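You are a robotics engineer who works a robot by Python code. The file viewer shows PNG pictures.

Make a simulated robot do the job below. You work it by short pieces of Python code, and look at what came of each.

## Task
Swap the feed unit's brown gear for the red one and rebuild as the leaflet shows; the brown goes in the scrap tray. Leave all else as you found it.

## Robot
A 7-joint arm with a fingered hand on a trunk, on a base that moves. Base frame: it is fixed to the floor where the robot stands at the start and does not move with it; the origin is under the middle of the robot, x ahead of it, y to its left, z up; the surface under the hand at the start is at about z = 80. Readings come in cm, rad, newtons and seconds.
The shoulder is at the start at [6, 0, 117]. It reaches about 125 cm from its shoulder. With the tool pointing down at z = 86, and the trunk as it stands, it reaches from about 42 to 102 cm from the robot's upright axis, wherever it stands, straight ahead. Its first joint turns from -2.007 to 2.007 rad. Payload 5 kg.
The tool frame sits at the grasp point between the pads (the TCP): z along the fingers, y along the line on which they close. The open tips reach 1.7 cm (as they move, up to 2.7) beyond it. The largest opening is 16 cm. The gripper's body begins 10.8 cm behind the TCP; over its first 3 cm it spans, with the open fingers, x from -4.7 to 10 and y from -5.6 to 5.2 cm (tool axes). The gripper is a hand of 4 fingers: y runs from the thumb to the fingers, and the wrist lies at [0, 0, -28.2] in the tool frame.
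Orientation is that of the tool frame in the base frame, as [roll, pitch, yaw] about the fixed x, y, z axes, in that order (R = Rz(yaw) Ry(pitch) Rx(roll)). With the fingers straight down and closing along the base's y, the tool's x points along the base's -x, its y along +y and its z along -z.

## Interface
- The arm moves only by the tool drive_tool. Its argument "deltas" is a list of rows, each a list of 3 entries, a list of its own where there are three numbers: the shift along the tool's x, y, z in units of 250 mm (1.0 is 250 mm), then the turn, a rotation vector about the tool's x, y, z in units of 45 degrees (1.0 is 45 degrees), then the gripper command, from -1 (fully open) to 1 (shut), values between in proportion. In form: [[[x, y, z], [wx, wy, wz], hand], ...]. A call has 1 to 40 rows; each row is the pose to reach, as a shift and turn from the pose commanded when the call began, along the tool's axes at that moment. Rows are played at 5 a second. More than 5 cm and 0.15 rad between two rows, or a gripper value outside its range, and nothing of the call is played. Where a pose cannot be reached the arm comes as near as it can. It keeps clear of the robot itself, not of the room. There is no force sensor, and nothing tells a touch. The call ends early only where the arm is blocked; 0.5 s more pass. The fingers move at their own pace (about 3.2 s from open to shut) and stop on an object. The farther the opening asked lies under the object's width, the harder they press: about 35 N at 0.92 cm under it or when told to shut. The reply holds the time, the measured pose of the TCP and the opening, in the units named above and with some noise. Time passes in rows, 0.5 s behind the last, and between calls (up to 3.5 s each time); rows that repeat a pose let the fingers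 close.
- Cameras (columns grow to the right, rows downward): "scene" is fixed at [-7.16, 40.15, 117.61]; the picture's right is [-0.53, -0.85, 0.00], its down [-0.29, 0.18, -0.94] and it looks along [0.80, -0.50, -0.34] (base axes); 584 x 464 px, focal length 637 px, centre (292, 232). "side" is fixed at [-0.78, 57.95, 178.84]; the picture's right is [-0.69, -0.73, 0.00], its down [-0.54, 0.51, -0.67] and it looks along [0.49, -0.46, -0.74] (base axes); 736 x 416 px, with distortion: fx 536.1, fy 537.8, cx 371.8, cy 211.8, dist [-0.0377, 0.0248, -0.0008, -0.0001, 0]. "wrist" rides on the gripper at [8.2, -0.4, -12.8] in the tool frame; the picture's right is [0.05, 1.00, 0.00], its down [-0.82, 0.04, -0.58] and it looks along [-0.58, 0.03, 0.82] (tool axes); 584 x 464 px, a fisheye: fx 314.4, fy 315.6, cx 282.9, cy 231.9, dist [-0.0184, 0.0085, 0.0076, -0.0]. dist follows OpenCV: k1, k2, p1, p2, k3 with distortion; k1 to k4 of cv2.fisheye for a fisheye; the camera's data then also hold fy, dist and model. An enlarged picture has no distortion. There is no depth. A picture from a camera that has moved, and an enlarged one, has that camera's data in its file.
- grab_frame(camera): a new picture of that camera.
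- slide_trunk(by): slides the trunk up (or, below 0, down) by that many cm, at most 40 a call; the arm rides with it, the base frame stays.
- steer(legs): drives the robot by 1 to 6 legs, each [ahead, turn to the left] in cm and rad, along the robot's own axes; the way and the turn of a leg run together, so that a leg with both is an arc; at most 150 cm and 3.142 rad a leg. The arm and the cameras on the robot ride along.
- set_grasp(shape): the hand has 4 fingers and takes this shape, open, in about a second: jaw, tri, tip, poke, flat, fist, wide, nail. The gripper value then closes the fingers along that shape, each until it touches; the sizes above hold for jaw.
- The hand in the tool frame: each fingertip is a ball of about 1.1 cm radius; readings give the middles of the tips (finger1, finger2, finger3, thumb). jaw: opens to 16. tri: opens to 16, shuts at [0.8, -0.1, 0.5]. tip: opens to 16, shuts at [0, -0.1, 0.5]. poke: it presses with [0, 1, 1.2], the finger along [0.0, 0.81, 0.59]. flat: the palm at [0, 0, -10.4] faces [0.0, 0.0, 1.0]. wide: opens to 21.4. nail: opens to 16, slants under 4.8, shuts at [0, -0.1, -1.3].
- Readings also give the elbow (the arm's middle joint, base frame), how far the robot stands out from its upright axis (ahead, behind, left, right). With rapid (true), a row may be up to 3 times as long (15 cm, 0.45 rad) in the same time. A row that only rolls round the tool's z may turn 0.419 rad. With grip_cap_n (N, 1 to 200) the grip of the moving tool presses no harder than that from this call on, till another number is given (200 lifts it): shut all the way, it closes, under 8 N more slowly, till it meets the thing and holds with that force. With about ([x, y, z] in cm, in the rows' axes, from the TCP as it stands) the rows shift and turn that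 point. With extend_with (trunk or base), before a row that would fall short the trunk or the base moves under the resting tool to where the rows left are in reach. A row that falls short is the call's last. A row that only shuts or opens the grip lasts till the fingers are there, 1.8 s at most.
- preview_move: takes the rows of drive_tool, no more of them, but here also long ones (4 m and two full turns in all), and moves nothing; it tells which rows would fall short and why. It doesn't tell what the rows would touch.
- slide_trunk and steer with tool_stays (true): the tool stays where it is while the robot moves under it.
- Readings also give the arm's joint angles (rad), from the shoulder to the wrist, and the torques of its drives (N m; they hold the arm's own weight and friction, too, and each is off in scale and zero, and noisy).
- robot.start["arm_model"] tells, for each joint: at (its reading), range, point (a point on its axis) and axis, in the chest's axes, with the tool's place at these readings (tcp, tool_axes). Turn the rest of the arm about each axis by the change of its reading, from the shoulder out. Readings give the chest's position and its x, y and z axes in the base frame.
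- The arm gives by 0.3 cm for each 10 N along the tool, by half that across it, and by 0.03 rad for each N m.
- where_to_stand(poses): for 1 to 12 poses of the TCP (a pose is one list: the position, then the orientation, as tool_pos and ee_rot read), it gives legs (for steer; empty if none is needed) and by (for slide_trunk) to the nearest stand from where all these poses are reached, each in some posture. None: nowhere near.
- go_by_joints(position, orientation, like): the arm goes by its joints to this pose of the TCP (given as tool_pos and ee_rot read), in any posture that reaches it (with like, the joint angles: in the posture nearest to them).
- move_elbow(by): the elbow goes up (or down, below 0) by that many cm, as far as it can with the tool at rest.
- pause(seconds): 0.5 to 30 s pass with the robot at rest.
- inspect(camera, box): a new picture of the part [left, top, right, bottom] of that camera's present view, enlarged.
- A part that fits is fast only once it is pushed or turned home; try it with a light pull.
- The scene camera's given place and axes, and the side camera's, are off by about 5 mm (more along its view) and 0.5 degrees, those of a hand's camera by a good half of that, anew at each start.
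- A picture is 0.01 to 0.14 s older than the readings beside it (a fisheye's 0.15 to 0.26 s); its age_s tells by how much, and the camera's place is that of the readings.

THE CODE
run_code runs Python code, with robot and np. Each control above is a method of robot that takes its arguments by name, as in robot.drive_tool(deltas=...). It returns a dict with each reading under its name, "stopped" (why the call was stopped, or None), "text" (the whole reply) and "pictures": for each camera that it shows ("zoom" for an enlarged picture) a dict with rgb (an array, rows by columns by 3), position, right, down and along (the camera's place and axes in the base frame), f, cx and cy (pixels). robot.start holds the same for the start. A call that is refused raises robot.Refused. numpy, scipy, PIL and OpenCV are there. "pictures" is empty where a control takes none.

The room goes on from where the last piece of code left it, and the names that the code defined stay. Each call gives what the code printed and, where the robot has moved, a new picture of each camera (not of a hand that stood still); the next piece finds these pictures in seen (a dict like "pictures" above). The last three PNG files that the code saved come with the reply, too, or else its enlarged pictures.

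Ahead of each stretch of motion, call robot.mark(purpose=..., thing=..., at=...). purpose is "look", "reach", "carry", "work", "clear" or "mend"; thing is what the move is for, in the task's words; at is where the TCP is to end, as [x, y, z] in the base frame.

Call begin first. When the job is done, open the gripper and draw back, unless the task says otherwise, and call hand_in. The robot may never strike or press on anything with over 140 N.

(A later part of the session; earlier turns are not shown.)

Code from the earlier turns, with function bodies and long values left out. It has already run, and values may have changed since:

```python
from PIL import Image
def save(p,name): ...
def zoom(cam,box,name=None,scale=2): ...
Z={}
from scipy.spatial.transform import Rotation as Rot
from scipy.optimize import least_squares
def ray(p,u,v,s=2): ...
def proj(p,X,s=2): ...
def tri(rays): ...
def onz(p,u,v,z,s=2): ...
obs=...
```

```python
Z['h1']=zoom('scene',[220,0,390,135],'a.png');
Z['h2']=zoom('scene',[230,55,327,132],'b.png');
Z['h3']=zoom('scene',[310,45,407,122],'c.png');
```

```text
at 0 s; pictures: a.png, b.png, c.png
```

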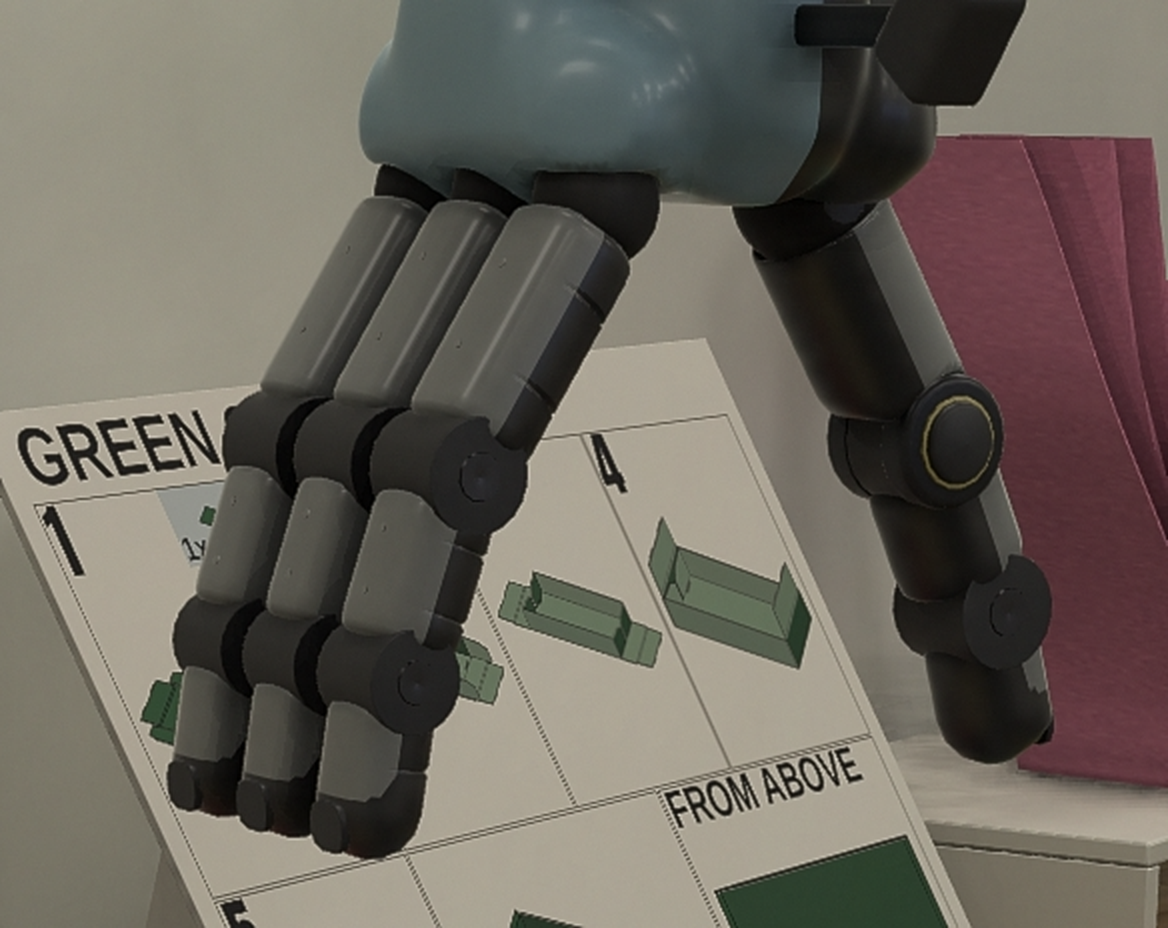

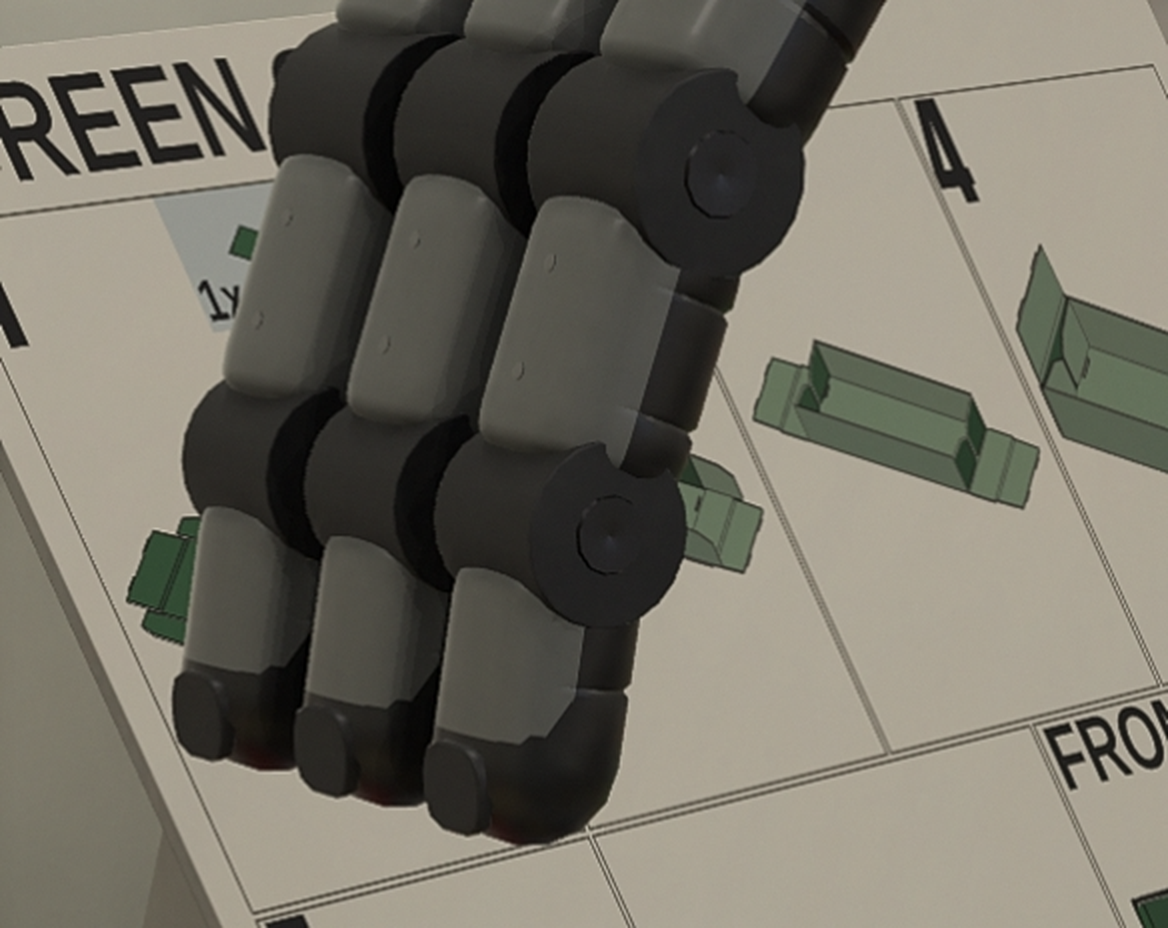

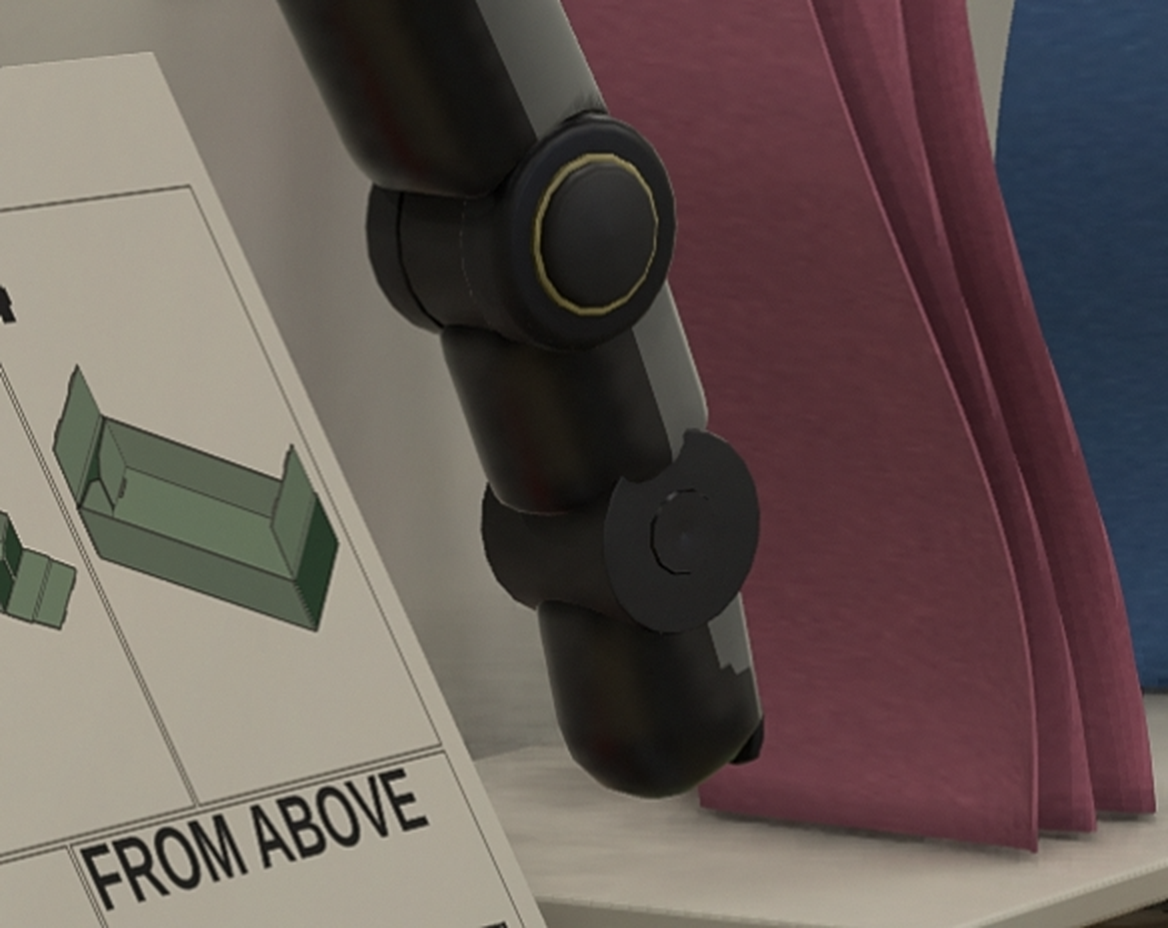

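```python
for i in range(4):
    r=robot.grab_frame(camera='wrist'); print({k:v for k,v in r.items() if k not in('pictures',)}); p=r['pictures']['wrist']; print(p['position'],p['along'],p['right'])
print(robot.start['tool_pos'],robot.start['ee_rot'],robot.start['fingertips'])
for n,(u,v) in {'trayFR':(652,37),'trayNR':(1178,207),'trayNL':(884,793),'trayFL':(273,543)}.items(): print(n,onz(Z['d2'],u,v,80.8))
for n,(u,v) in {'r1a':(566,185),'r1b':(648,211),'r2a':(441,355),'r2b':(528,384)}.items(): print(n,onz(Z['d2'],u,v,81.4))
for n,(u,v) in {'leafL':(472,235)}.items(): print(n,onz(Z['d2'],u,v,80))
print('leafR',onz(Z['d1'],145,130,80))
for n,(u,v) in {'scFR':(155,238),'scNR':(458,322),'scNL':(280,597)}.items(): print(n,onz(Z['d1'],u,v,83.3))
```

```text
{'stopped': None, 'text': 'taken', 'taken': ''}
[ 64.34 -14.4  116.06] [ 0.576  0.031 -0.817] [-0.051  0.999  0.001]
{'stopped': None, 'text': 'taken', 'taken': ''}
[ 64.34 -14.4  116.06] [ 0.576  0.031 -0.817] [-0.051  0.999  0.001]
{'stopped': None, 'text': 'taken', 'taken': ''}
[ 64.34 -14.4  116.06] [ 0.576  0.031 -0.817] [-0.051  0.999  0.001]
{'stopped': None, 'text': 'taken', 'taken': ''}
[ 64.34 -14.4  116.06] [ 0.576  0.031 -0.817] [-0.051  0.999  0.001]
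[72.31, -13.85, 103.29] [3.141, 0.0, -3.141] [[3.02, 8.98, 0.69], [0.01, 9.05, 0.65], [-3.02, 8.98, 0.8], [-0.01, -9.22, 0.36]]
trayFR [82.602  9.1   80.8  ]
trayNR [53.4   -3.568 80.8  ]
trayNL [38.944 29.616 80.8  ]
trayFL [68.367 42.296 80.8  ]
r1a [76.5  19.36 81.4 ]
r1b [72.065 17.284 81.4  ]
r2a [71.686 30.495 81.4  ]
r2b [67.232 28.366 81.4  ]
leafL [78.196 24.474 80.   ]
leafR [ 96.648 -13.828  80.   ]
scFR [89.174 -8.327 83.3  ]
scNR [ 79.868 -12.52   83.3  ]
scNL [74.66  -0.894 83.3  ]
at 0 s; pictures: none, as the robot has not moved
```

```python
R0=np.diag([-1.,1,-1])
def Rz(a): return Rot.from_euler('z',a).as_matrix()
def RT(deg): return Rz(np.radians(deg))@R0
class S: pass
S.p=np.array([72.31,-13.86,103.30]); S.yaw=0.0; S.w=16.0; S.log=[]; S.last=robot.start
S.tilt=np.eye(3)
def g_of(w): return float(np.clip(1-w/8.0,-1,1))
def meas(r):
    R=Rot.from_euler('xyz',r['ee_rot']).as_matrix(); return np.array(r['tool_pos']),R
def report(r):
    p,R=meas(r); e=Rot.from_matrix(R@RT(S.yaw).T).as_rotvec()
    print('t',r['time_s'],'cmd',S.p,round(S.yaw,2),'w',round(S.w,2),'| meas-cmd',p-S.p,'rot',e,'grip',r['grip_width'],'stopped',r['stopped'])
    print('   tips',r['fingertips'],'q',r['joint angles'],'tau',r['joint torques'])
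def mkrows(P):
    # P: list of (x,y,z,yaw_deg,width)
    R=RT(S.yaw); rows=[]
    for q in P:
        d=R.T@(np.array(q[:3])-S.p)/25.0
        rows.append([[float(a) for a in d],[0.0,0.0,float(-(q[3]-S.yaw)/45.0)],g_of(q[4])])
    return rows
def play(P,quiet=False,**kw):
    P=[np.array(q,float) for q in P]
    assert len(P)<=40,len(P)
    r=robot.drive_tool(deltas=mkrows(P),**kw)
    S.p=P[-1][:3].copy(); S.yaw=float(P[-1][3]); S.w=float(P[-1][4]); S.last=r
    S.log.append((S.p.copy(),S.yaw,S.w,{k:v for k,v in r.items() if k!='pictures'}))
    if not quiet or r['stopped']: report(r)
    if r['stopped']: print(r['text']); raise RuntimeError('stopped: %s'%r['stopped'])
    return r
def cur(): return np.array([*S.p,S.yaw,S.w])
def plan(way,v=4.0,wy=7.5,blend=2.0,acc=1.3,vend=None,start=None):
    """way: waypoints (x,y,z,yaw,width); rounded corners, trapezoid speed; v cm per row"""
    W=[cur() if start is None else np.array(start,float)]+[np.array(q,float) for q in way]
    sc=np.array([1,1,1,v/wy,v/1.0])
    pts=[W[0]]
    for i in range(1,len(W)-1):
        a,b,c=W[i-1],W[i],W[i+1]
        la=np.linalg.norm((b-a)[:3]);lc=np.linalg.norm((c-b)[:3])
        if la<1e-6 or lc<1e-6: pts.append(b);continue
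        p0=b+(a-b)*min(0.5,blend/la);p1=b+(c-b)*min(0.5,blend/lc)
        for t in np.linspace(0,1,12): pts.append((1-t)**2*p0+2*t*(1-t)*b+t*t*p1)
    pts.append(W[-1]); pts=np.array(pts)
    D=np.diff(pts,axis=0)*sc
    seg=np.maximum(np.linalg.norm(D[:,:3],axis=1),np.maximum(abs(D[:,3]),abs(D[:,4])))
    s=np.r_[0,np.cumsum(seg)];L=s[-1]
    if L<1e-6: return [W[-1]]
    ss=np.linspace(0,L,2000); a2=acc if vend is None else vend
    vv=np.minimum(v,np.minimum(np.sqrt(2*acc*(ss+0.02)),np.sqrt(2*a2*(L-ss+0.02))))
    tt=np.r_[0,np.cumsum(np.diff(ss)/(0.5*(vv[1:]+vv[:-1])))]
    n=max(1,int(np.ceil(tt[-1])))
    sk=np.interp(np.arange(1,n+1)/n*tt[-1],tt,ss)
    return [np.array([np.interp(x,s,pts[:,j]) for j in range(5)]) for x in sk]
def go(way,**kw):
    pk={k:kw.pop(k) for k in list(kw) if k in('v','wy','blend','acc','vend')}
    return play(plan(way,**pk),**kw)
YAW=-66.6
robot.mark(purpose='reach',thing='orange cap',at=[73.3,-18.6,91.9])
r=robot.set_grasp(shape='tip'); print(r['text'])
r=go([[73.3,-18.6,97.5,YAW,5.0]])
print(r['text'])
p=r['pictures']['wrist']; tp,R=meas(r); print(R.T@(p['position']-tp),R.T@p['along'],R.T@p['right'])
p=robot.start['pictures']['wrist']; tp,R=meas(robot.start); print(R.T@(p['position']-tp),R.T@p['along'],R.T@p['right'])
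```

```text
time_s: 0.9
tool_pos: [72.31, -13.85, 103.29]
ee_rot: [3.139, 0.0, -3.141]
grip_width: 16.01
shape: tip
fingertips: [[2.98, 12.24, -1.38], [0.01, 9.05, 0.65], [-3.05, 12.21, -1.26], [-0.07, -9.33, 0.4]]
joint angles: [0.531, 0.583, 0.442, 1.719, -0.302, 0.909, -1.536]
joint torques: [-1.04, -35.29, 4.38, -13.79, 0.25, -0.08, 0.06]
elbow: [33.3, -14.01, 156.3]
trunk travel left (down, up): [-52.5, 46.5]
robot x, y, heading: [-0.54, 0.02, -0.001]
stands out: [77.8, 31.0, 35.0, 35.0]
chest position: [-0.02, -0.04, 117.06]
chest axes: [[1.0, 0.0, -0.0001], [0.0, 1.0, 0.0], [0.0001, 0.0, 1.0]]
t 4.3 cmd [ 73.3 -18.6  97.5] -66.6 w 5.0 | meas-cmd [ 0.06 -0.18  0.04] rot [ 0.006 -0.001  0.003] grip 4.7 stopped None
   tips [[2.97, 12.01, -1.1], [0.08, 3.19, 0.42], [-2.96, 12.02, -1.11], [0.01, -3.46, 0.43]] q [0.372, 0.649, 0.138, 1.682, -0.106, 0.817, -0.599] tau [-2.16, -37.79, 1.02, -12.59, 0.11, 0.0, -0.01]
time_s: 4.3
tool_pos: [73.36, -18.78, 97.54]
ee_rot: [3.138, -0.005, 1.982]
grip_width: 4.7
shape: tip
fingertips: [[2.97, 12.01, -1.1], [0.08, 3.19, 0.42], [-2.96, 12.02, -1.11], [0.01, -3.46, 0.43]]
joint angles: [0.372, 0.649, 0.138, 1.682, -0.106, 0.817, -0.599]
joint torques: [-2.16, -37.79, 1.02, -12.59, 0.11, 0.0, -0.01]
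elbow: [37.4, -11.68, 154.06]
joints allow a turn about the tool's z of: [4.538, -3.142]
trunk travel left (down, up): [-52.5, 46.5]
robot x, y, heading: [-0.54, 0.02, -0.001]
stands out: [87.4, 31.0, 35.0, 35.0]
chest position: [-0.02, -0.04, 117.06]
chest axes: [[1.0, 0.0, -0.0001], [0.0, 1.0, 0.0], [0.0001, 0.0, 1.0]]
Traceback (most recent call last):
  File "code9", line 61, in <module>
    p=r['pictures']['wrist']; tp,R=meas(r); print(R.T@(p['position']-tp),R.T@p['along'],R.T@p['right'])
      ~~~~~~~~~~~~~^^^^^^^^^
KeyError: 'wrist'
at 4 s; pictures: scene, wrist, side
```

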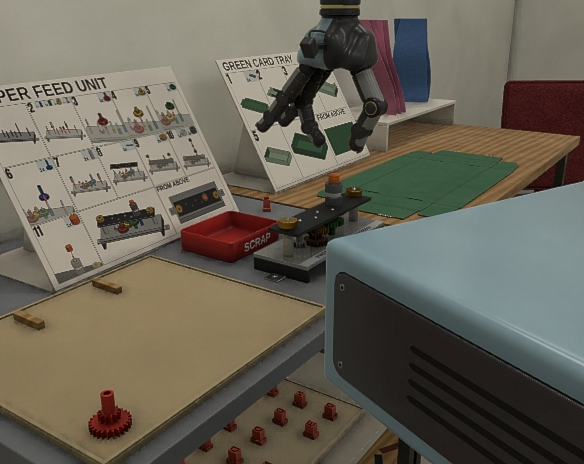

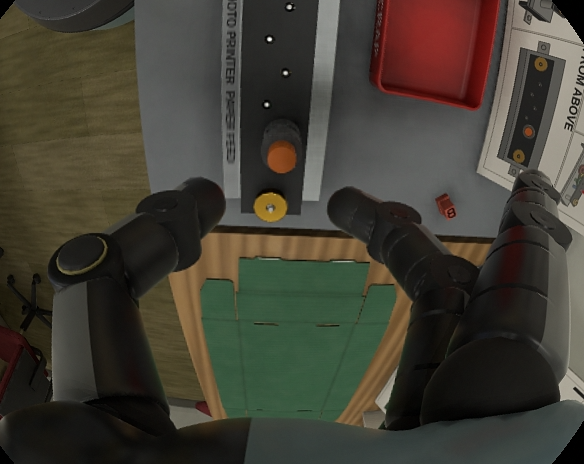

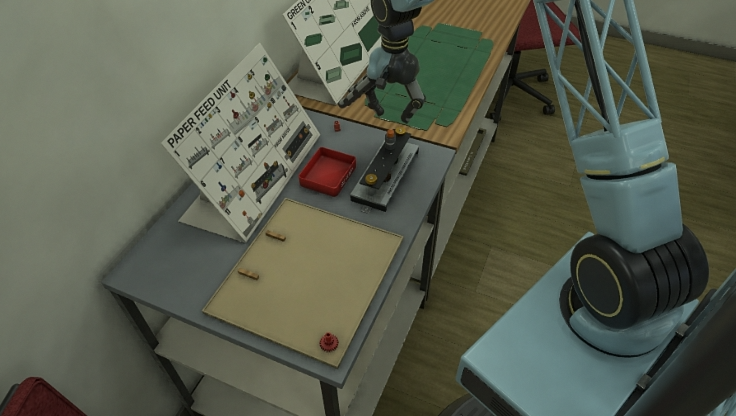

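```python
p=seen['wrist']; tp,R=meas(r); print(R.T@(p['position']-tp),R.T@p['along'],R.T@p['right'])
p=robot.start['pictures']['wrist']; tp,R=meas(robot.start); print(R.T@(p['position']-tp),R.T@p['along'],R.T@p['right'])
Z['w2']=zoom('wrist',[215,0,345,125],'a.png');
Z['w3']=zoom('wrist',[215,110,345,235],'b.png');
Z['h4']=zoom('scene',[245,60,405,200],'c.png');
for k in ['w2','w3']: print(k,{a:(b if a!='rgb' else b.shape) for a,b in Z[k].items()})
```

```text
[  8.242  -0.294 -12.82 ] [-0.576  0.028  0.817] [0.051 0.999 0.002]
[  7.97   -0.538 -12.77 ] [-0.576  0.03   0.817] [ 0.051  0.999 -0.001]
w2 {'position': array([ 69.78, -11.42, 110.4 ]), 'right': array([0.895, 0.446, 0.002]), 'down': array([ 0.364, -0.734,  0.573]), 'along': array([ 0.257, -0.512, -0.82 ]), 'f': 1009.4, 'cx': 304.0, 'cy': 940.0, 'age_s': 0.24, 'rgb': (584, 584, 3)}
w3 {'position': array([ 69.78, -11.42, 110.4 ]), 'right': array([0.895, 0.446, 0.002]), 'down': array([ 0.364, -0.734,  0.573]), 'along': array([ 0.257, -0.512, -0.82 ]), 'f': 1316.4, 'cx': 305.1, 'cy': 558.5, 'age_s': 0.24, 'rgb': (584, 584, 3)}
at 4 s; pictures: a.png, b.png, c.png
```

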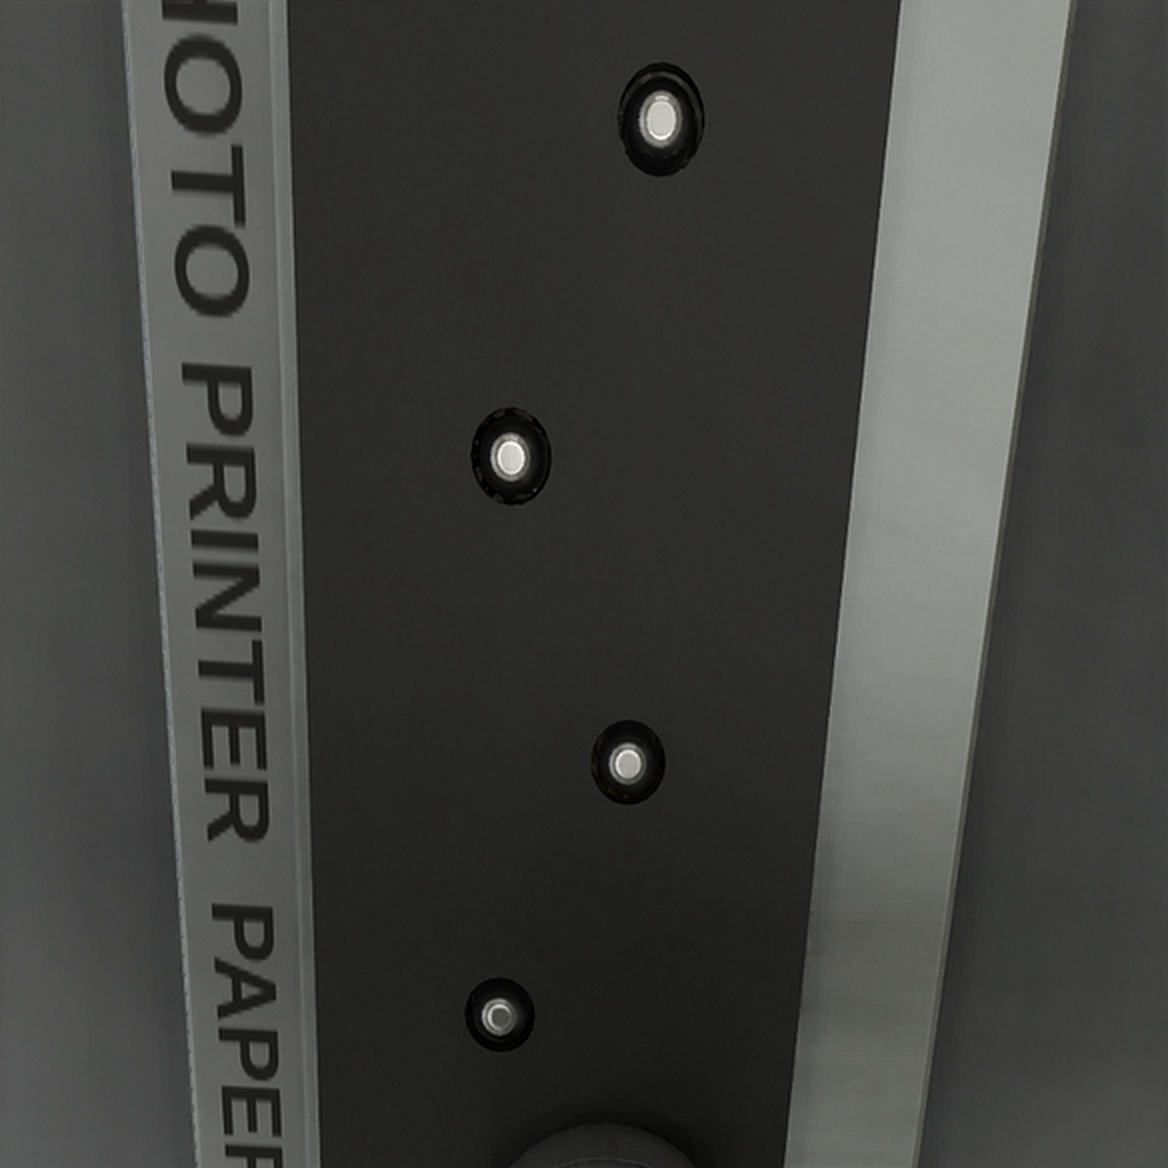

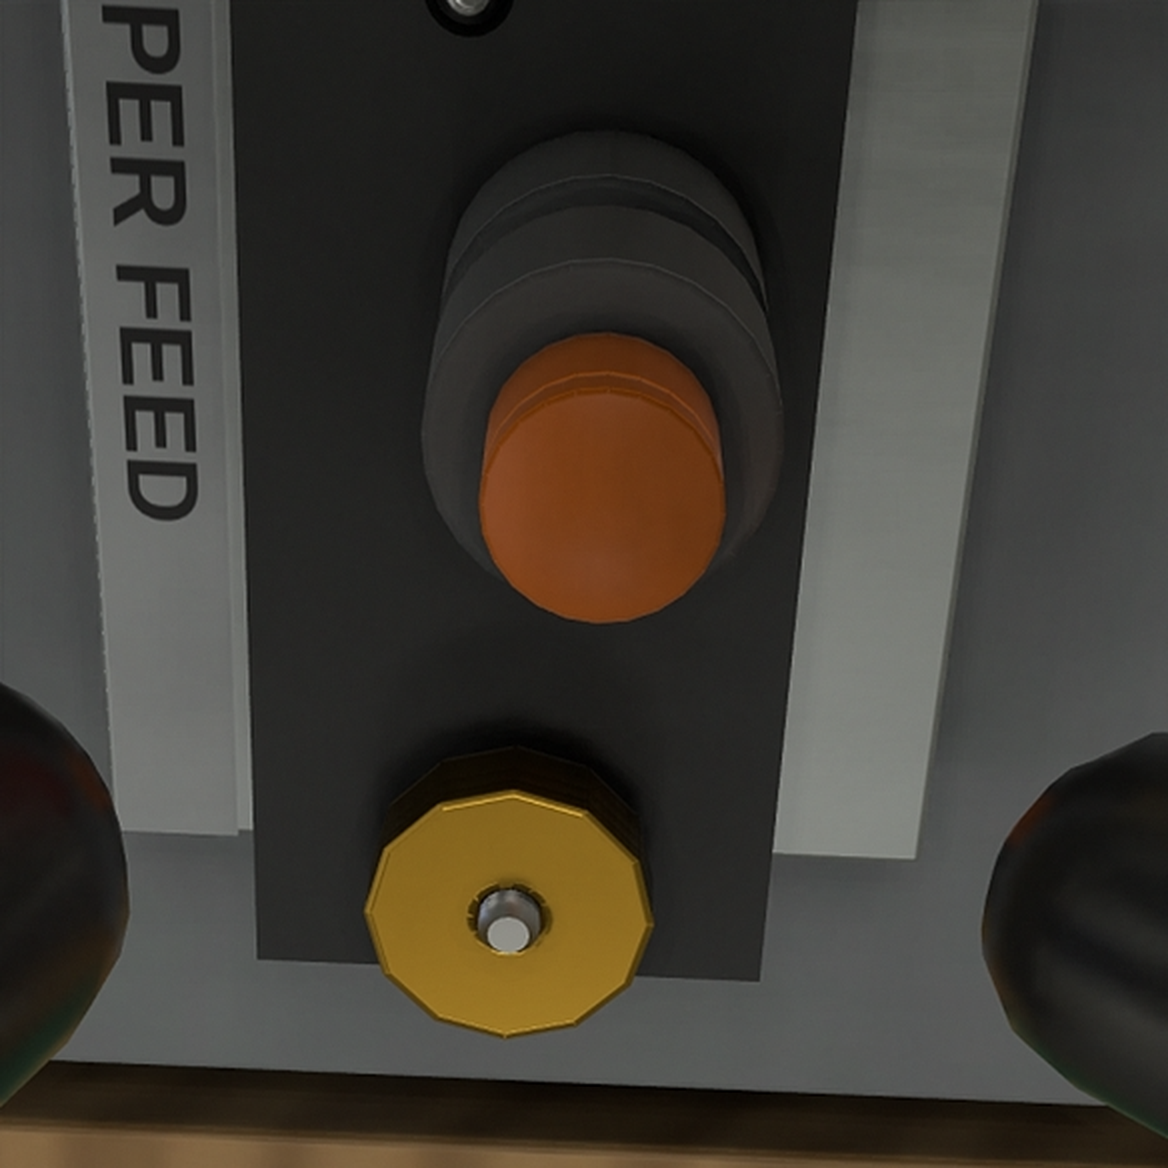

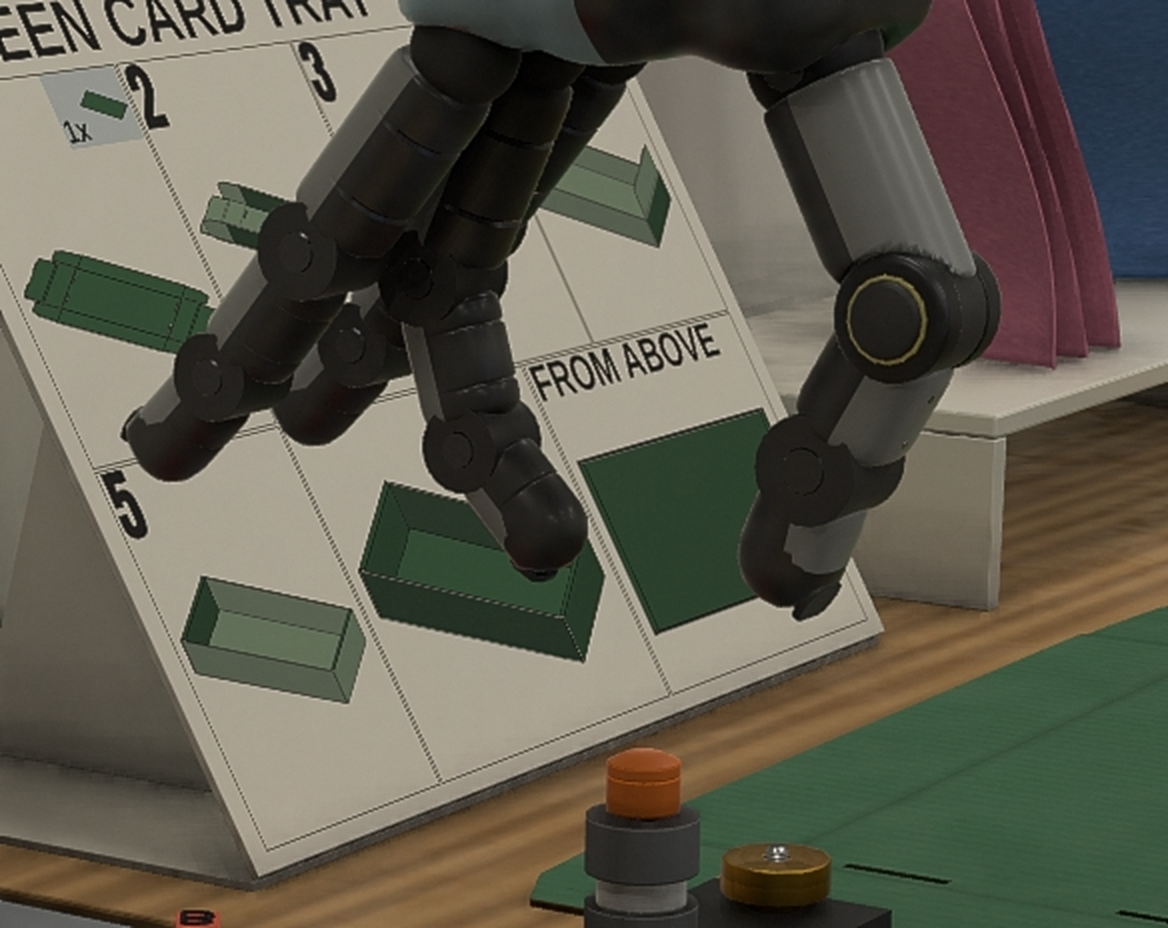

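```python
obs['white'].append(('w2',660,119)); obs['brown'].append(('w2',510,457)); obs['yellow'].append(('w2',627,763)); obs['green'].append(('w2',498,1017))
obs['nutR'].append(('w3',508,934)); obs['pRn'].append(('w3',258,959)); obs['pRf'].append(('w3',760,981))
obs['bRf']=[('w3',915,858),('w1',281,947)]
obs['white'].append(('s2',120,659));obs['brown'].append(('s2',308,625));obs['yellow'].append(('s2',329,559));obs['green'].append(('s2',509,529))
capobs=obs.pop('cap')
obs['red']=[('s3',542,219),('d2',842,647)]
grp={'s1':'S','s2':'S','s3':'S','d1':'D','d2':'D','w1':'W1','w2':'W2','w3':'W2'}
def adj(p,x):
    q=dict(p); Rm=Rot.from_rotvec(x[3:6]).as_matrix()
    q['position']=p['position']+x[:3]
    for k in('right','down','along'): q[k]=Rm@p[k]
    return q
def bundle(obs,grp,prior,extra=None):
    G=list(prior);names=list(obs)
    X0=np.array([tri([ray(Z[c],u,v) for c,u,v in obs[n]])[0] for n in names])
    def f(x):
        C={g:x[6*i:6*i+6] for i,g in enumerate(G)};X=x[6*len(G):].reshape(-1,3);res=[]
        cams={c:adj(Z[c],C[grp[c]]) for c in grp}
        for n,P in zip(names,X):
            for c,u,v in obs[n]: res+=list((proj(cams[c],P)-[u,v])/1.5)
        for g in G: res+=list(C[g][:3]/prior[g][0])+list(C[g][3:]/prior[g][1])
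        if extra: res+=extra(dict(zip(names,X)),C)
        return np.array(res)
    s=least_squares(f,np.r_[np.zeros(6*len(G)),X0.ravel()],loss='soft_l1')
    C={g:s.x[6*i:6*i+6] for i,g in enumerate(G)};X=dict(zip(names,s.x[6*len(G):].reshape(-1,3)))
    return C,X,s
def ex(X,C):
    return [(X[a][2]-X[b][2])/0.01 for a,b in [('nutL','nutR'),('white','green'),('brown','yellow'),('white','brown'),('pLn','pLf'),('pLn','pRn'),('pRn','pRf'),('bLn','bLf'),('bLn','bRn'),('bRn','bRf')]]
C,X,s=bundle(obs,grp,{'S':(0.5,0.009),'D':(0.5,0.009),'W1':(0.25,0.005),'W2':(0.25,0.005)},ex)
for g in C: print(g,C[g][:3],np.degrees(C[g][3:]))
for n in X: print(n,X[n],[np.round(proj(adj(Z[c],C[grp[c]]),X[n])-[u,v],1) for c,u,v in obs[n]])
e1=X['nutR']-X['nutL'];L=np.linalg.norm(e1);e1/=L;e2=np.array([-e1[1],e1[0],0]);print(L,np.degrees(np.arctan2(e1[1],e1[0])))
for n in X: print(n,np.round([(X[n]-X['nutL'])@e1,(X[n]-X['nutL'])@e2,X[n][2]],3))
```

```text
S [ 0.23  -0.05  -0.063] [ 0.066 -0.313 -0.244]
D [-0.357 -0.065  0.068] [ 0.231 -0.057  0.022]
W1 [0.07  0.387 0.074] [-0.054  0.148  0.132]
W2 [-0.048 -0.263 -0.076] [-0.037  0.016 -0.158]
nutL [66.933 -5.849 88.854] [array([0.7, 1.6]), array([1.3, 1.2]), array([-0.1, -1.1])]
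white [69.075 -9.264 87.376] [array([0. , 0.4]), array([-0.8,  0.2]), array([1. , 0.4]), array([-0.1, -0. ]), array([-0.8, -0.2])]
brown [ 68.915 -11.998  87.378] [array([-0.1,  0.2]), array([-0.1, -0.5]), array([ 0.1, -0.3]), array([ 0.2, -0. ]), array([ 0.1, -0.4])]
yellow [ 71.011 -13.757  87.38 ] [array([-0.2,  0.6]), array([ 0.5, -0.3]), array([0.1, 0.4]), array([0.1, 0.4]), array([0., 0.])]
green [ 70.845 -16.497  87.373] [array([ 0.5, -0.2]), array([ 0.7, -0.3]), array([ 0.4, -0.2]), array([ 0.2, -0.1]), array([-0.3, -0.8])]
nutR [ 74.608 -23.659  88.852] [array([ 0.3, -0.8]), array([-0.5,  1.4]), array([-0.5, -0.3]), array([-0.3, -0.6])]
pLn [64.001 -5.59  87.28 ] [array([-0.2,  0.4]), array([0. , 0.2]), array([ 0.7, -0.3])]
pLf [68.735 -3.541 87.279] [array([-0.5, -0.7]), array([-0.4, -0. ]), array([1. , 1.1])]
pRn [ 72.799 -25.953  87.28 ] [array([-0.2,  0.2]), array([1.1, 0.4]), array([0.3, 0.6]), array([-0.4,  0.6])]
pRf [ 77.54  -23.905  87.28 ] [array([ 0.2, -1.3]), array([-1. , -0.7]), array([-0. ,  0.2])]
bLn [61.692 -5.705 83.061] [array([-0. , -0.6]), array([-0.2, -0.7]), array([-0.8,  0.1])]
bLf [70.385 -1.945 83.06 ] [array([ 0.1, -0. ]), array([ 0.1, -0.3]), array([-0.6, -0.3])]
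bRn [ 71.256 -27.665  83.063] [array([0.3, 0.6]), array([-0.2,  0.6]), array([-0.4,  0.4])]
bRf [ 79.803 -23.81   83.063] [array([ 0.3, -0.4]), array([-2.4, -0.3])]
red [43.482 27.987 84.875] [array([ 0.1, -0. ]), array([-0.4,  0.4])]
19.392778902190777 -66.68773838927275
nutL [ 0.     0.    88.854]
white [ 3.984  0.615 87.376]
brown [ 6.431 -0.614 87.378]
yellow [ 8.876  0.615 87.38 ]
green [11.326 -0.621 87.373]
nutR [19.393  0.    88.852]
pLn [-1.398 -2.59  87.28 ]
pLf [-1.407  2.568 87.279]
pRn [20.783 -2.569 87.28 ]
pRf [20.779  2.596 87.28 ]
bLn [-2.207 -4.756 83.061]
bLf [-2.219  4.715 83.06 ]
bRn [21.746 -4.663 83.063]
bRf [21.588  4.712 83.063]
red [-40.354  -8.146  84.875]
at 4 s; pictures: none, as the robot has not moved
```

```python
from PIL import ImageDraw
def CS(p): return adj(p,C['S'])
def CD(p): return adj(p,C['D'])
def img(p,s=2,gain=1.0,gamma=1.0):
    a=np.asarray(p['rgb']).astype(float)/255
    a=np.clip(a**gamma*gain,0,1)
    im=Image.fromarray((a*255).astype(np.uint8));return im.resize((int(im.width*s),int(im.height*s)),Image.LANCZOS)
def circ(c,r,n=72,ax=(0,0,1)):
    ax=np.array(ax,float);ax/=np.linalg.norm(ax);a=np.cross(ax,[0.3,1,0.01]);a/=np.linalg.norm(a);b=np.cross(ax,a)
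    t=np.linspace(0,2*np.pi,n+1)[:,None];return np.array(c)+r*(np.cos(t)*a+np.sin(t)*b)
def ball(p,c,r):
    d=np.array(c)-p['position'];D=np.linalg.norm(d)
    return circ(np.array(c)-d*(r/D)**2,r*np.sqrt(1-(r/D)**2),ax=d)
def draw(im,p,pts,col='lime',s=2):
    uv=proj(p,pts,s);ImageDraw.Draw(im).line([tuple(a) for a in uv],fill=col,width=1)
Z['h5']=zoom('scene',[290,100,387,177]);Z['h6']=zoom('side',[335,85,458,154]);Z['h7']=zoom('wrist',[165,140,395,270])
tp,R=meas(S.last);tips=np.array(S.last['fingertips'])@R.T+tp
for k,f,n in(('h5',CS,'a.png'),('h6',CD,'b.png'),('h7',lambda p:adj(p,C['W2']),'c.png')):
    p=f(Z[k]);im=img(p,gamma=0.6)
    for t,rr in zip(tips,[1.1,1.1,1.1,1.2]): draw(im,p,ball(p,t,rr))
    im.save(n); print(proj(p,tips))
```

```text
[[-323.963  346.734]
 [ 340.444  496.411]
 [ -74.631  284.151]
 [ 783.185  554.505]]
[[ 83.407 236.715]
 [529.297 320.367]
 [201.656  81.874]
 [829.662 396.732]]
[[2012.158  480.174]
 [ 912.674  629.438]
 [1688.835  972.856]
 [ 275.454  607.65 ]]
at 4 s; pictures: a.png, b.png, c.png
```

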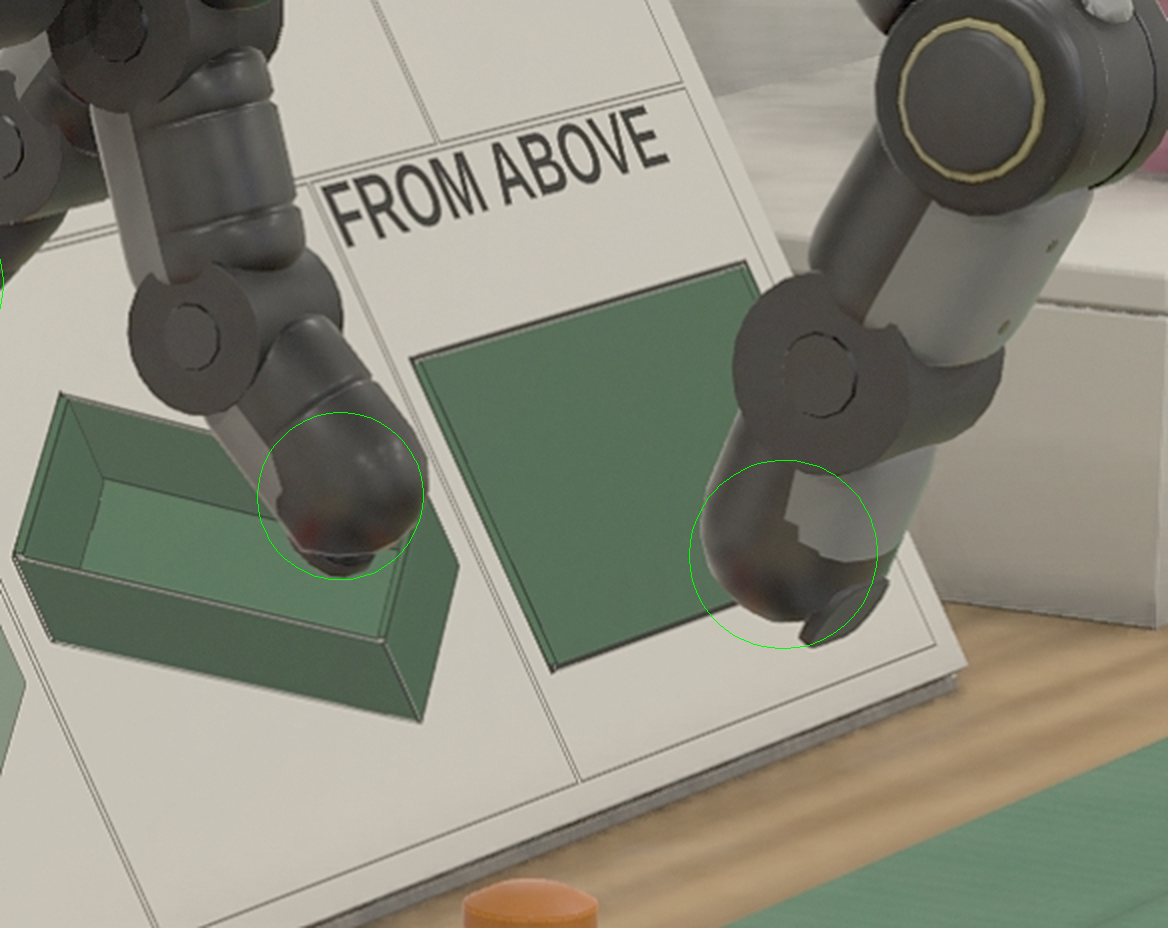

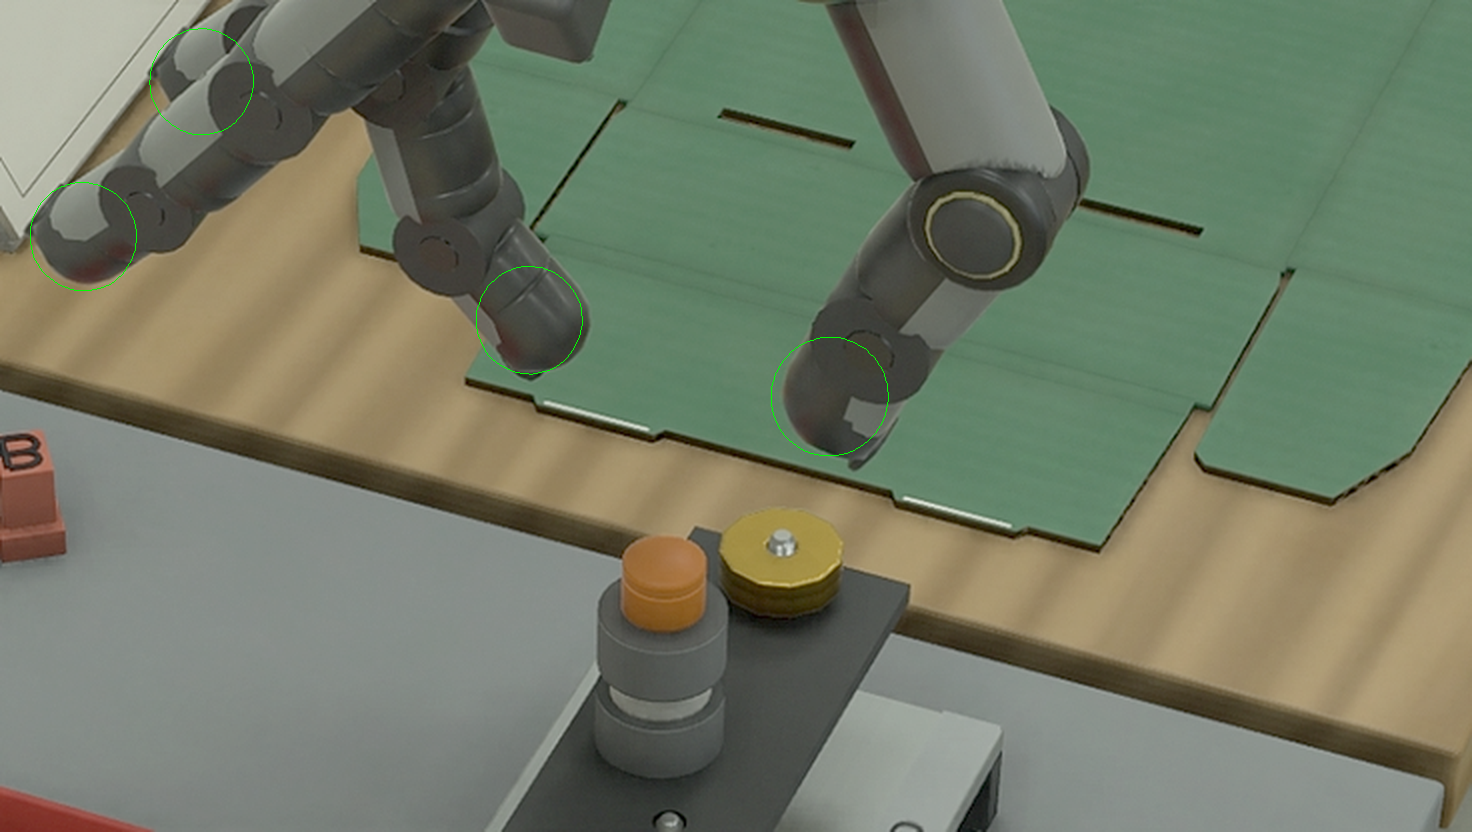

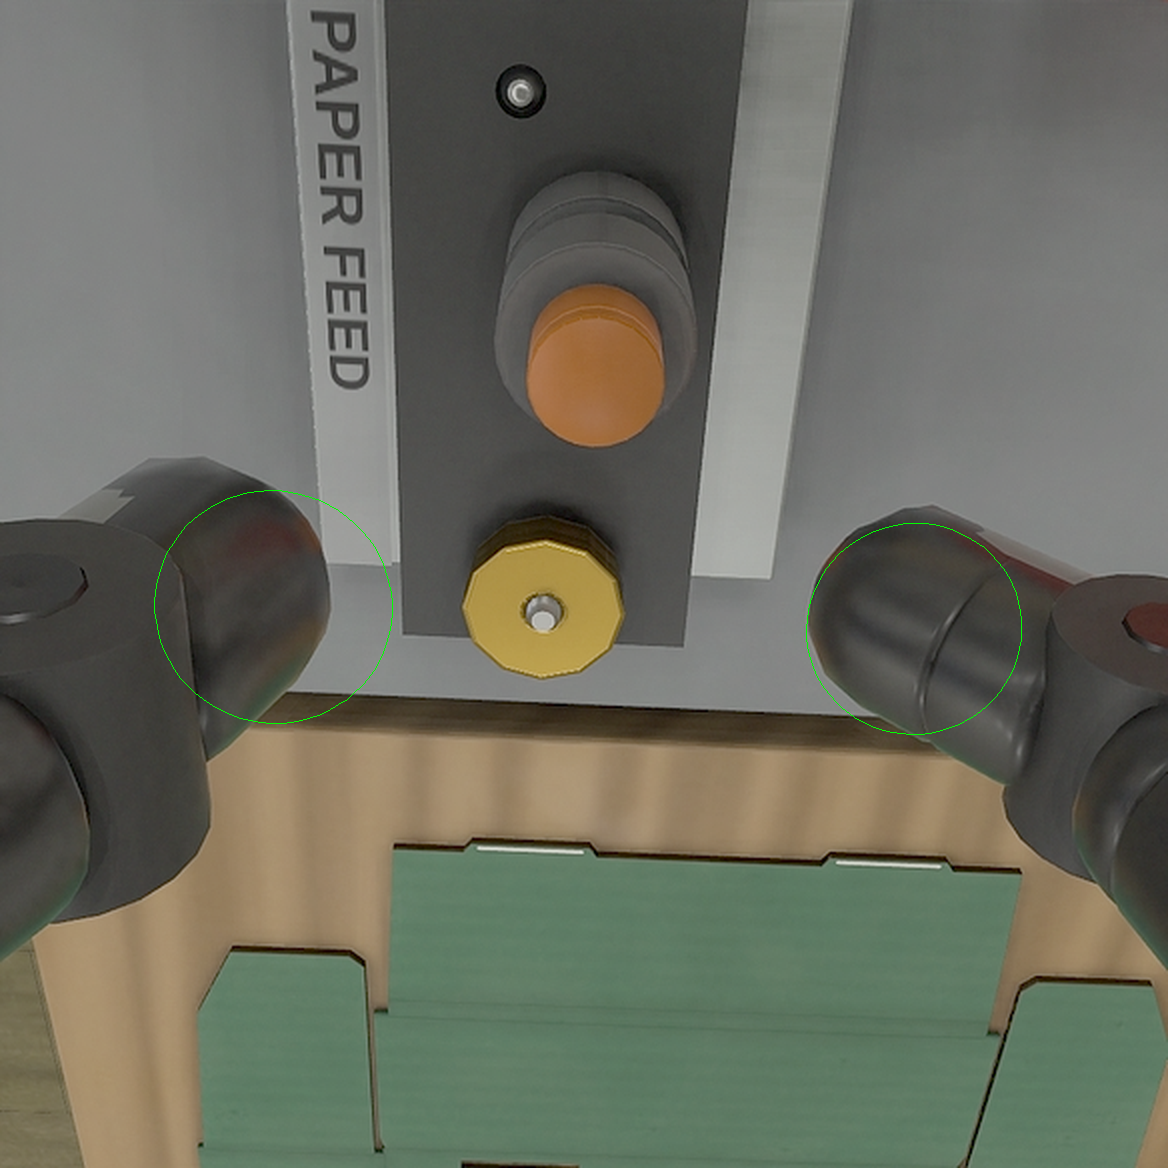

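```python
def settle(t=0.5):
    r=robot.pause(seconds=t); S.last=r; report(r); return r
r=settle()
Z['h5']=zoom('scene',[290,100,387,177]);Z['h6']=zoom('side',[335,85,458,154]);Z['h7']=zoom('wrist',[165,140,395,270])
tp,R=meas(S.last);tips=np.array(S.last['fingertips'])@R.T+tp
p=Z['h7'];print(p['position'],R.T@(p['position']-tp),R.T@p['along'],R.T@p['right'],p['age_s'])
for k,f,n in(('h5',CS,'a.png'),('h6',CD,'b.png'),('h7',lambda p:adj(p,C['W2']),'c.png')):
    p=f(Z[k]);im=img(p,gamma=0.6)
    for t,rr in zip(tips,[1.1,1.1,1.1,1.2]): draw(im,p,ball(p,t,rr))
    im.save(n); print(proj(p,tips))
```

```text
t 4.9 cmd [ 73.3 -18.6  97.5] -66.6 w 5.0 | meas-cmd [ 0.05 -0.19  0.04] rot [ 0.006 -0.001  0.003] grip 4.95 stopped None
   tips [[2.96, 12.19, -1.21], [0.03, 3.6, 0.63], [-2.92, 12.19, -1.16], [0.0, -3.58, 0.44]] q [0.372, 0.649, 0.138, 1.684, -0.106, 0.817, -0.599] tau [-1.18, -38.97, 1.71, -14.44, 0.27, 0.03, 0.1]
[ 69.77 -11.43 110.4 ] [  8.242  -0.294 -12.82 ] [-0.576  0.028  0.817] [0.051 0.999 0.002] 0.216
[[-333.3    337.214]
 [ 317.104  507.982]
 [ -85.144  279.877]
 [ 792.859  556.278]]
[[ 76.215 230.027]
 [512.609 322.485]
 [194.209  79.079]
 [835.97  398.281]]
[[2040.929  488.527]
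 [ 946.36   624.963]
 [1707.721  974.508]
 [ 263.611  607.537]]
at 5 s; pictures: scene, wrist, side, a.png, b.png, c.png
```

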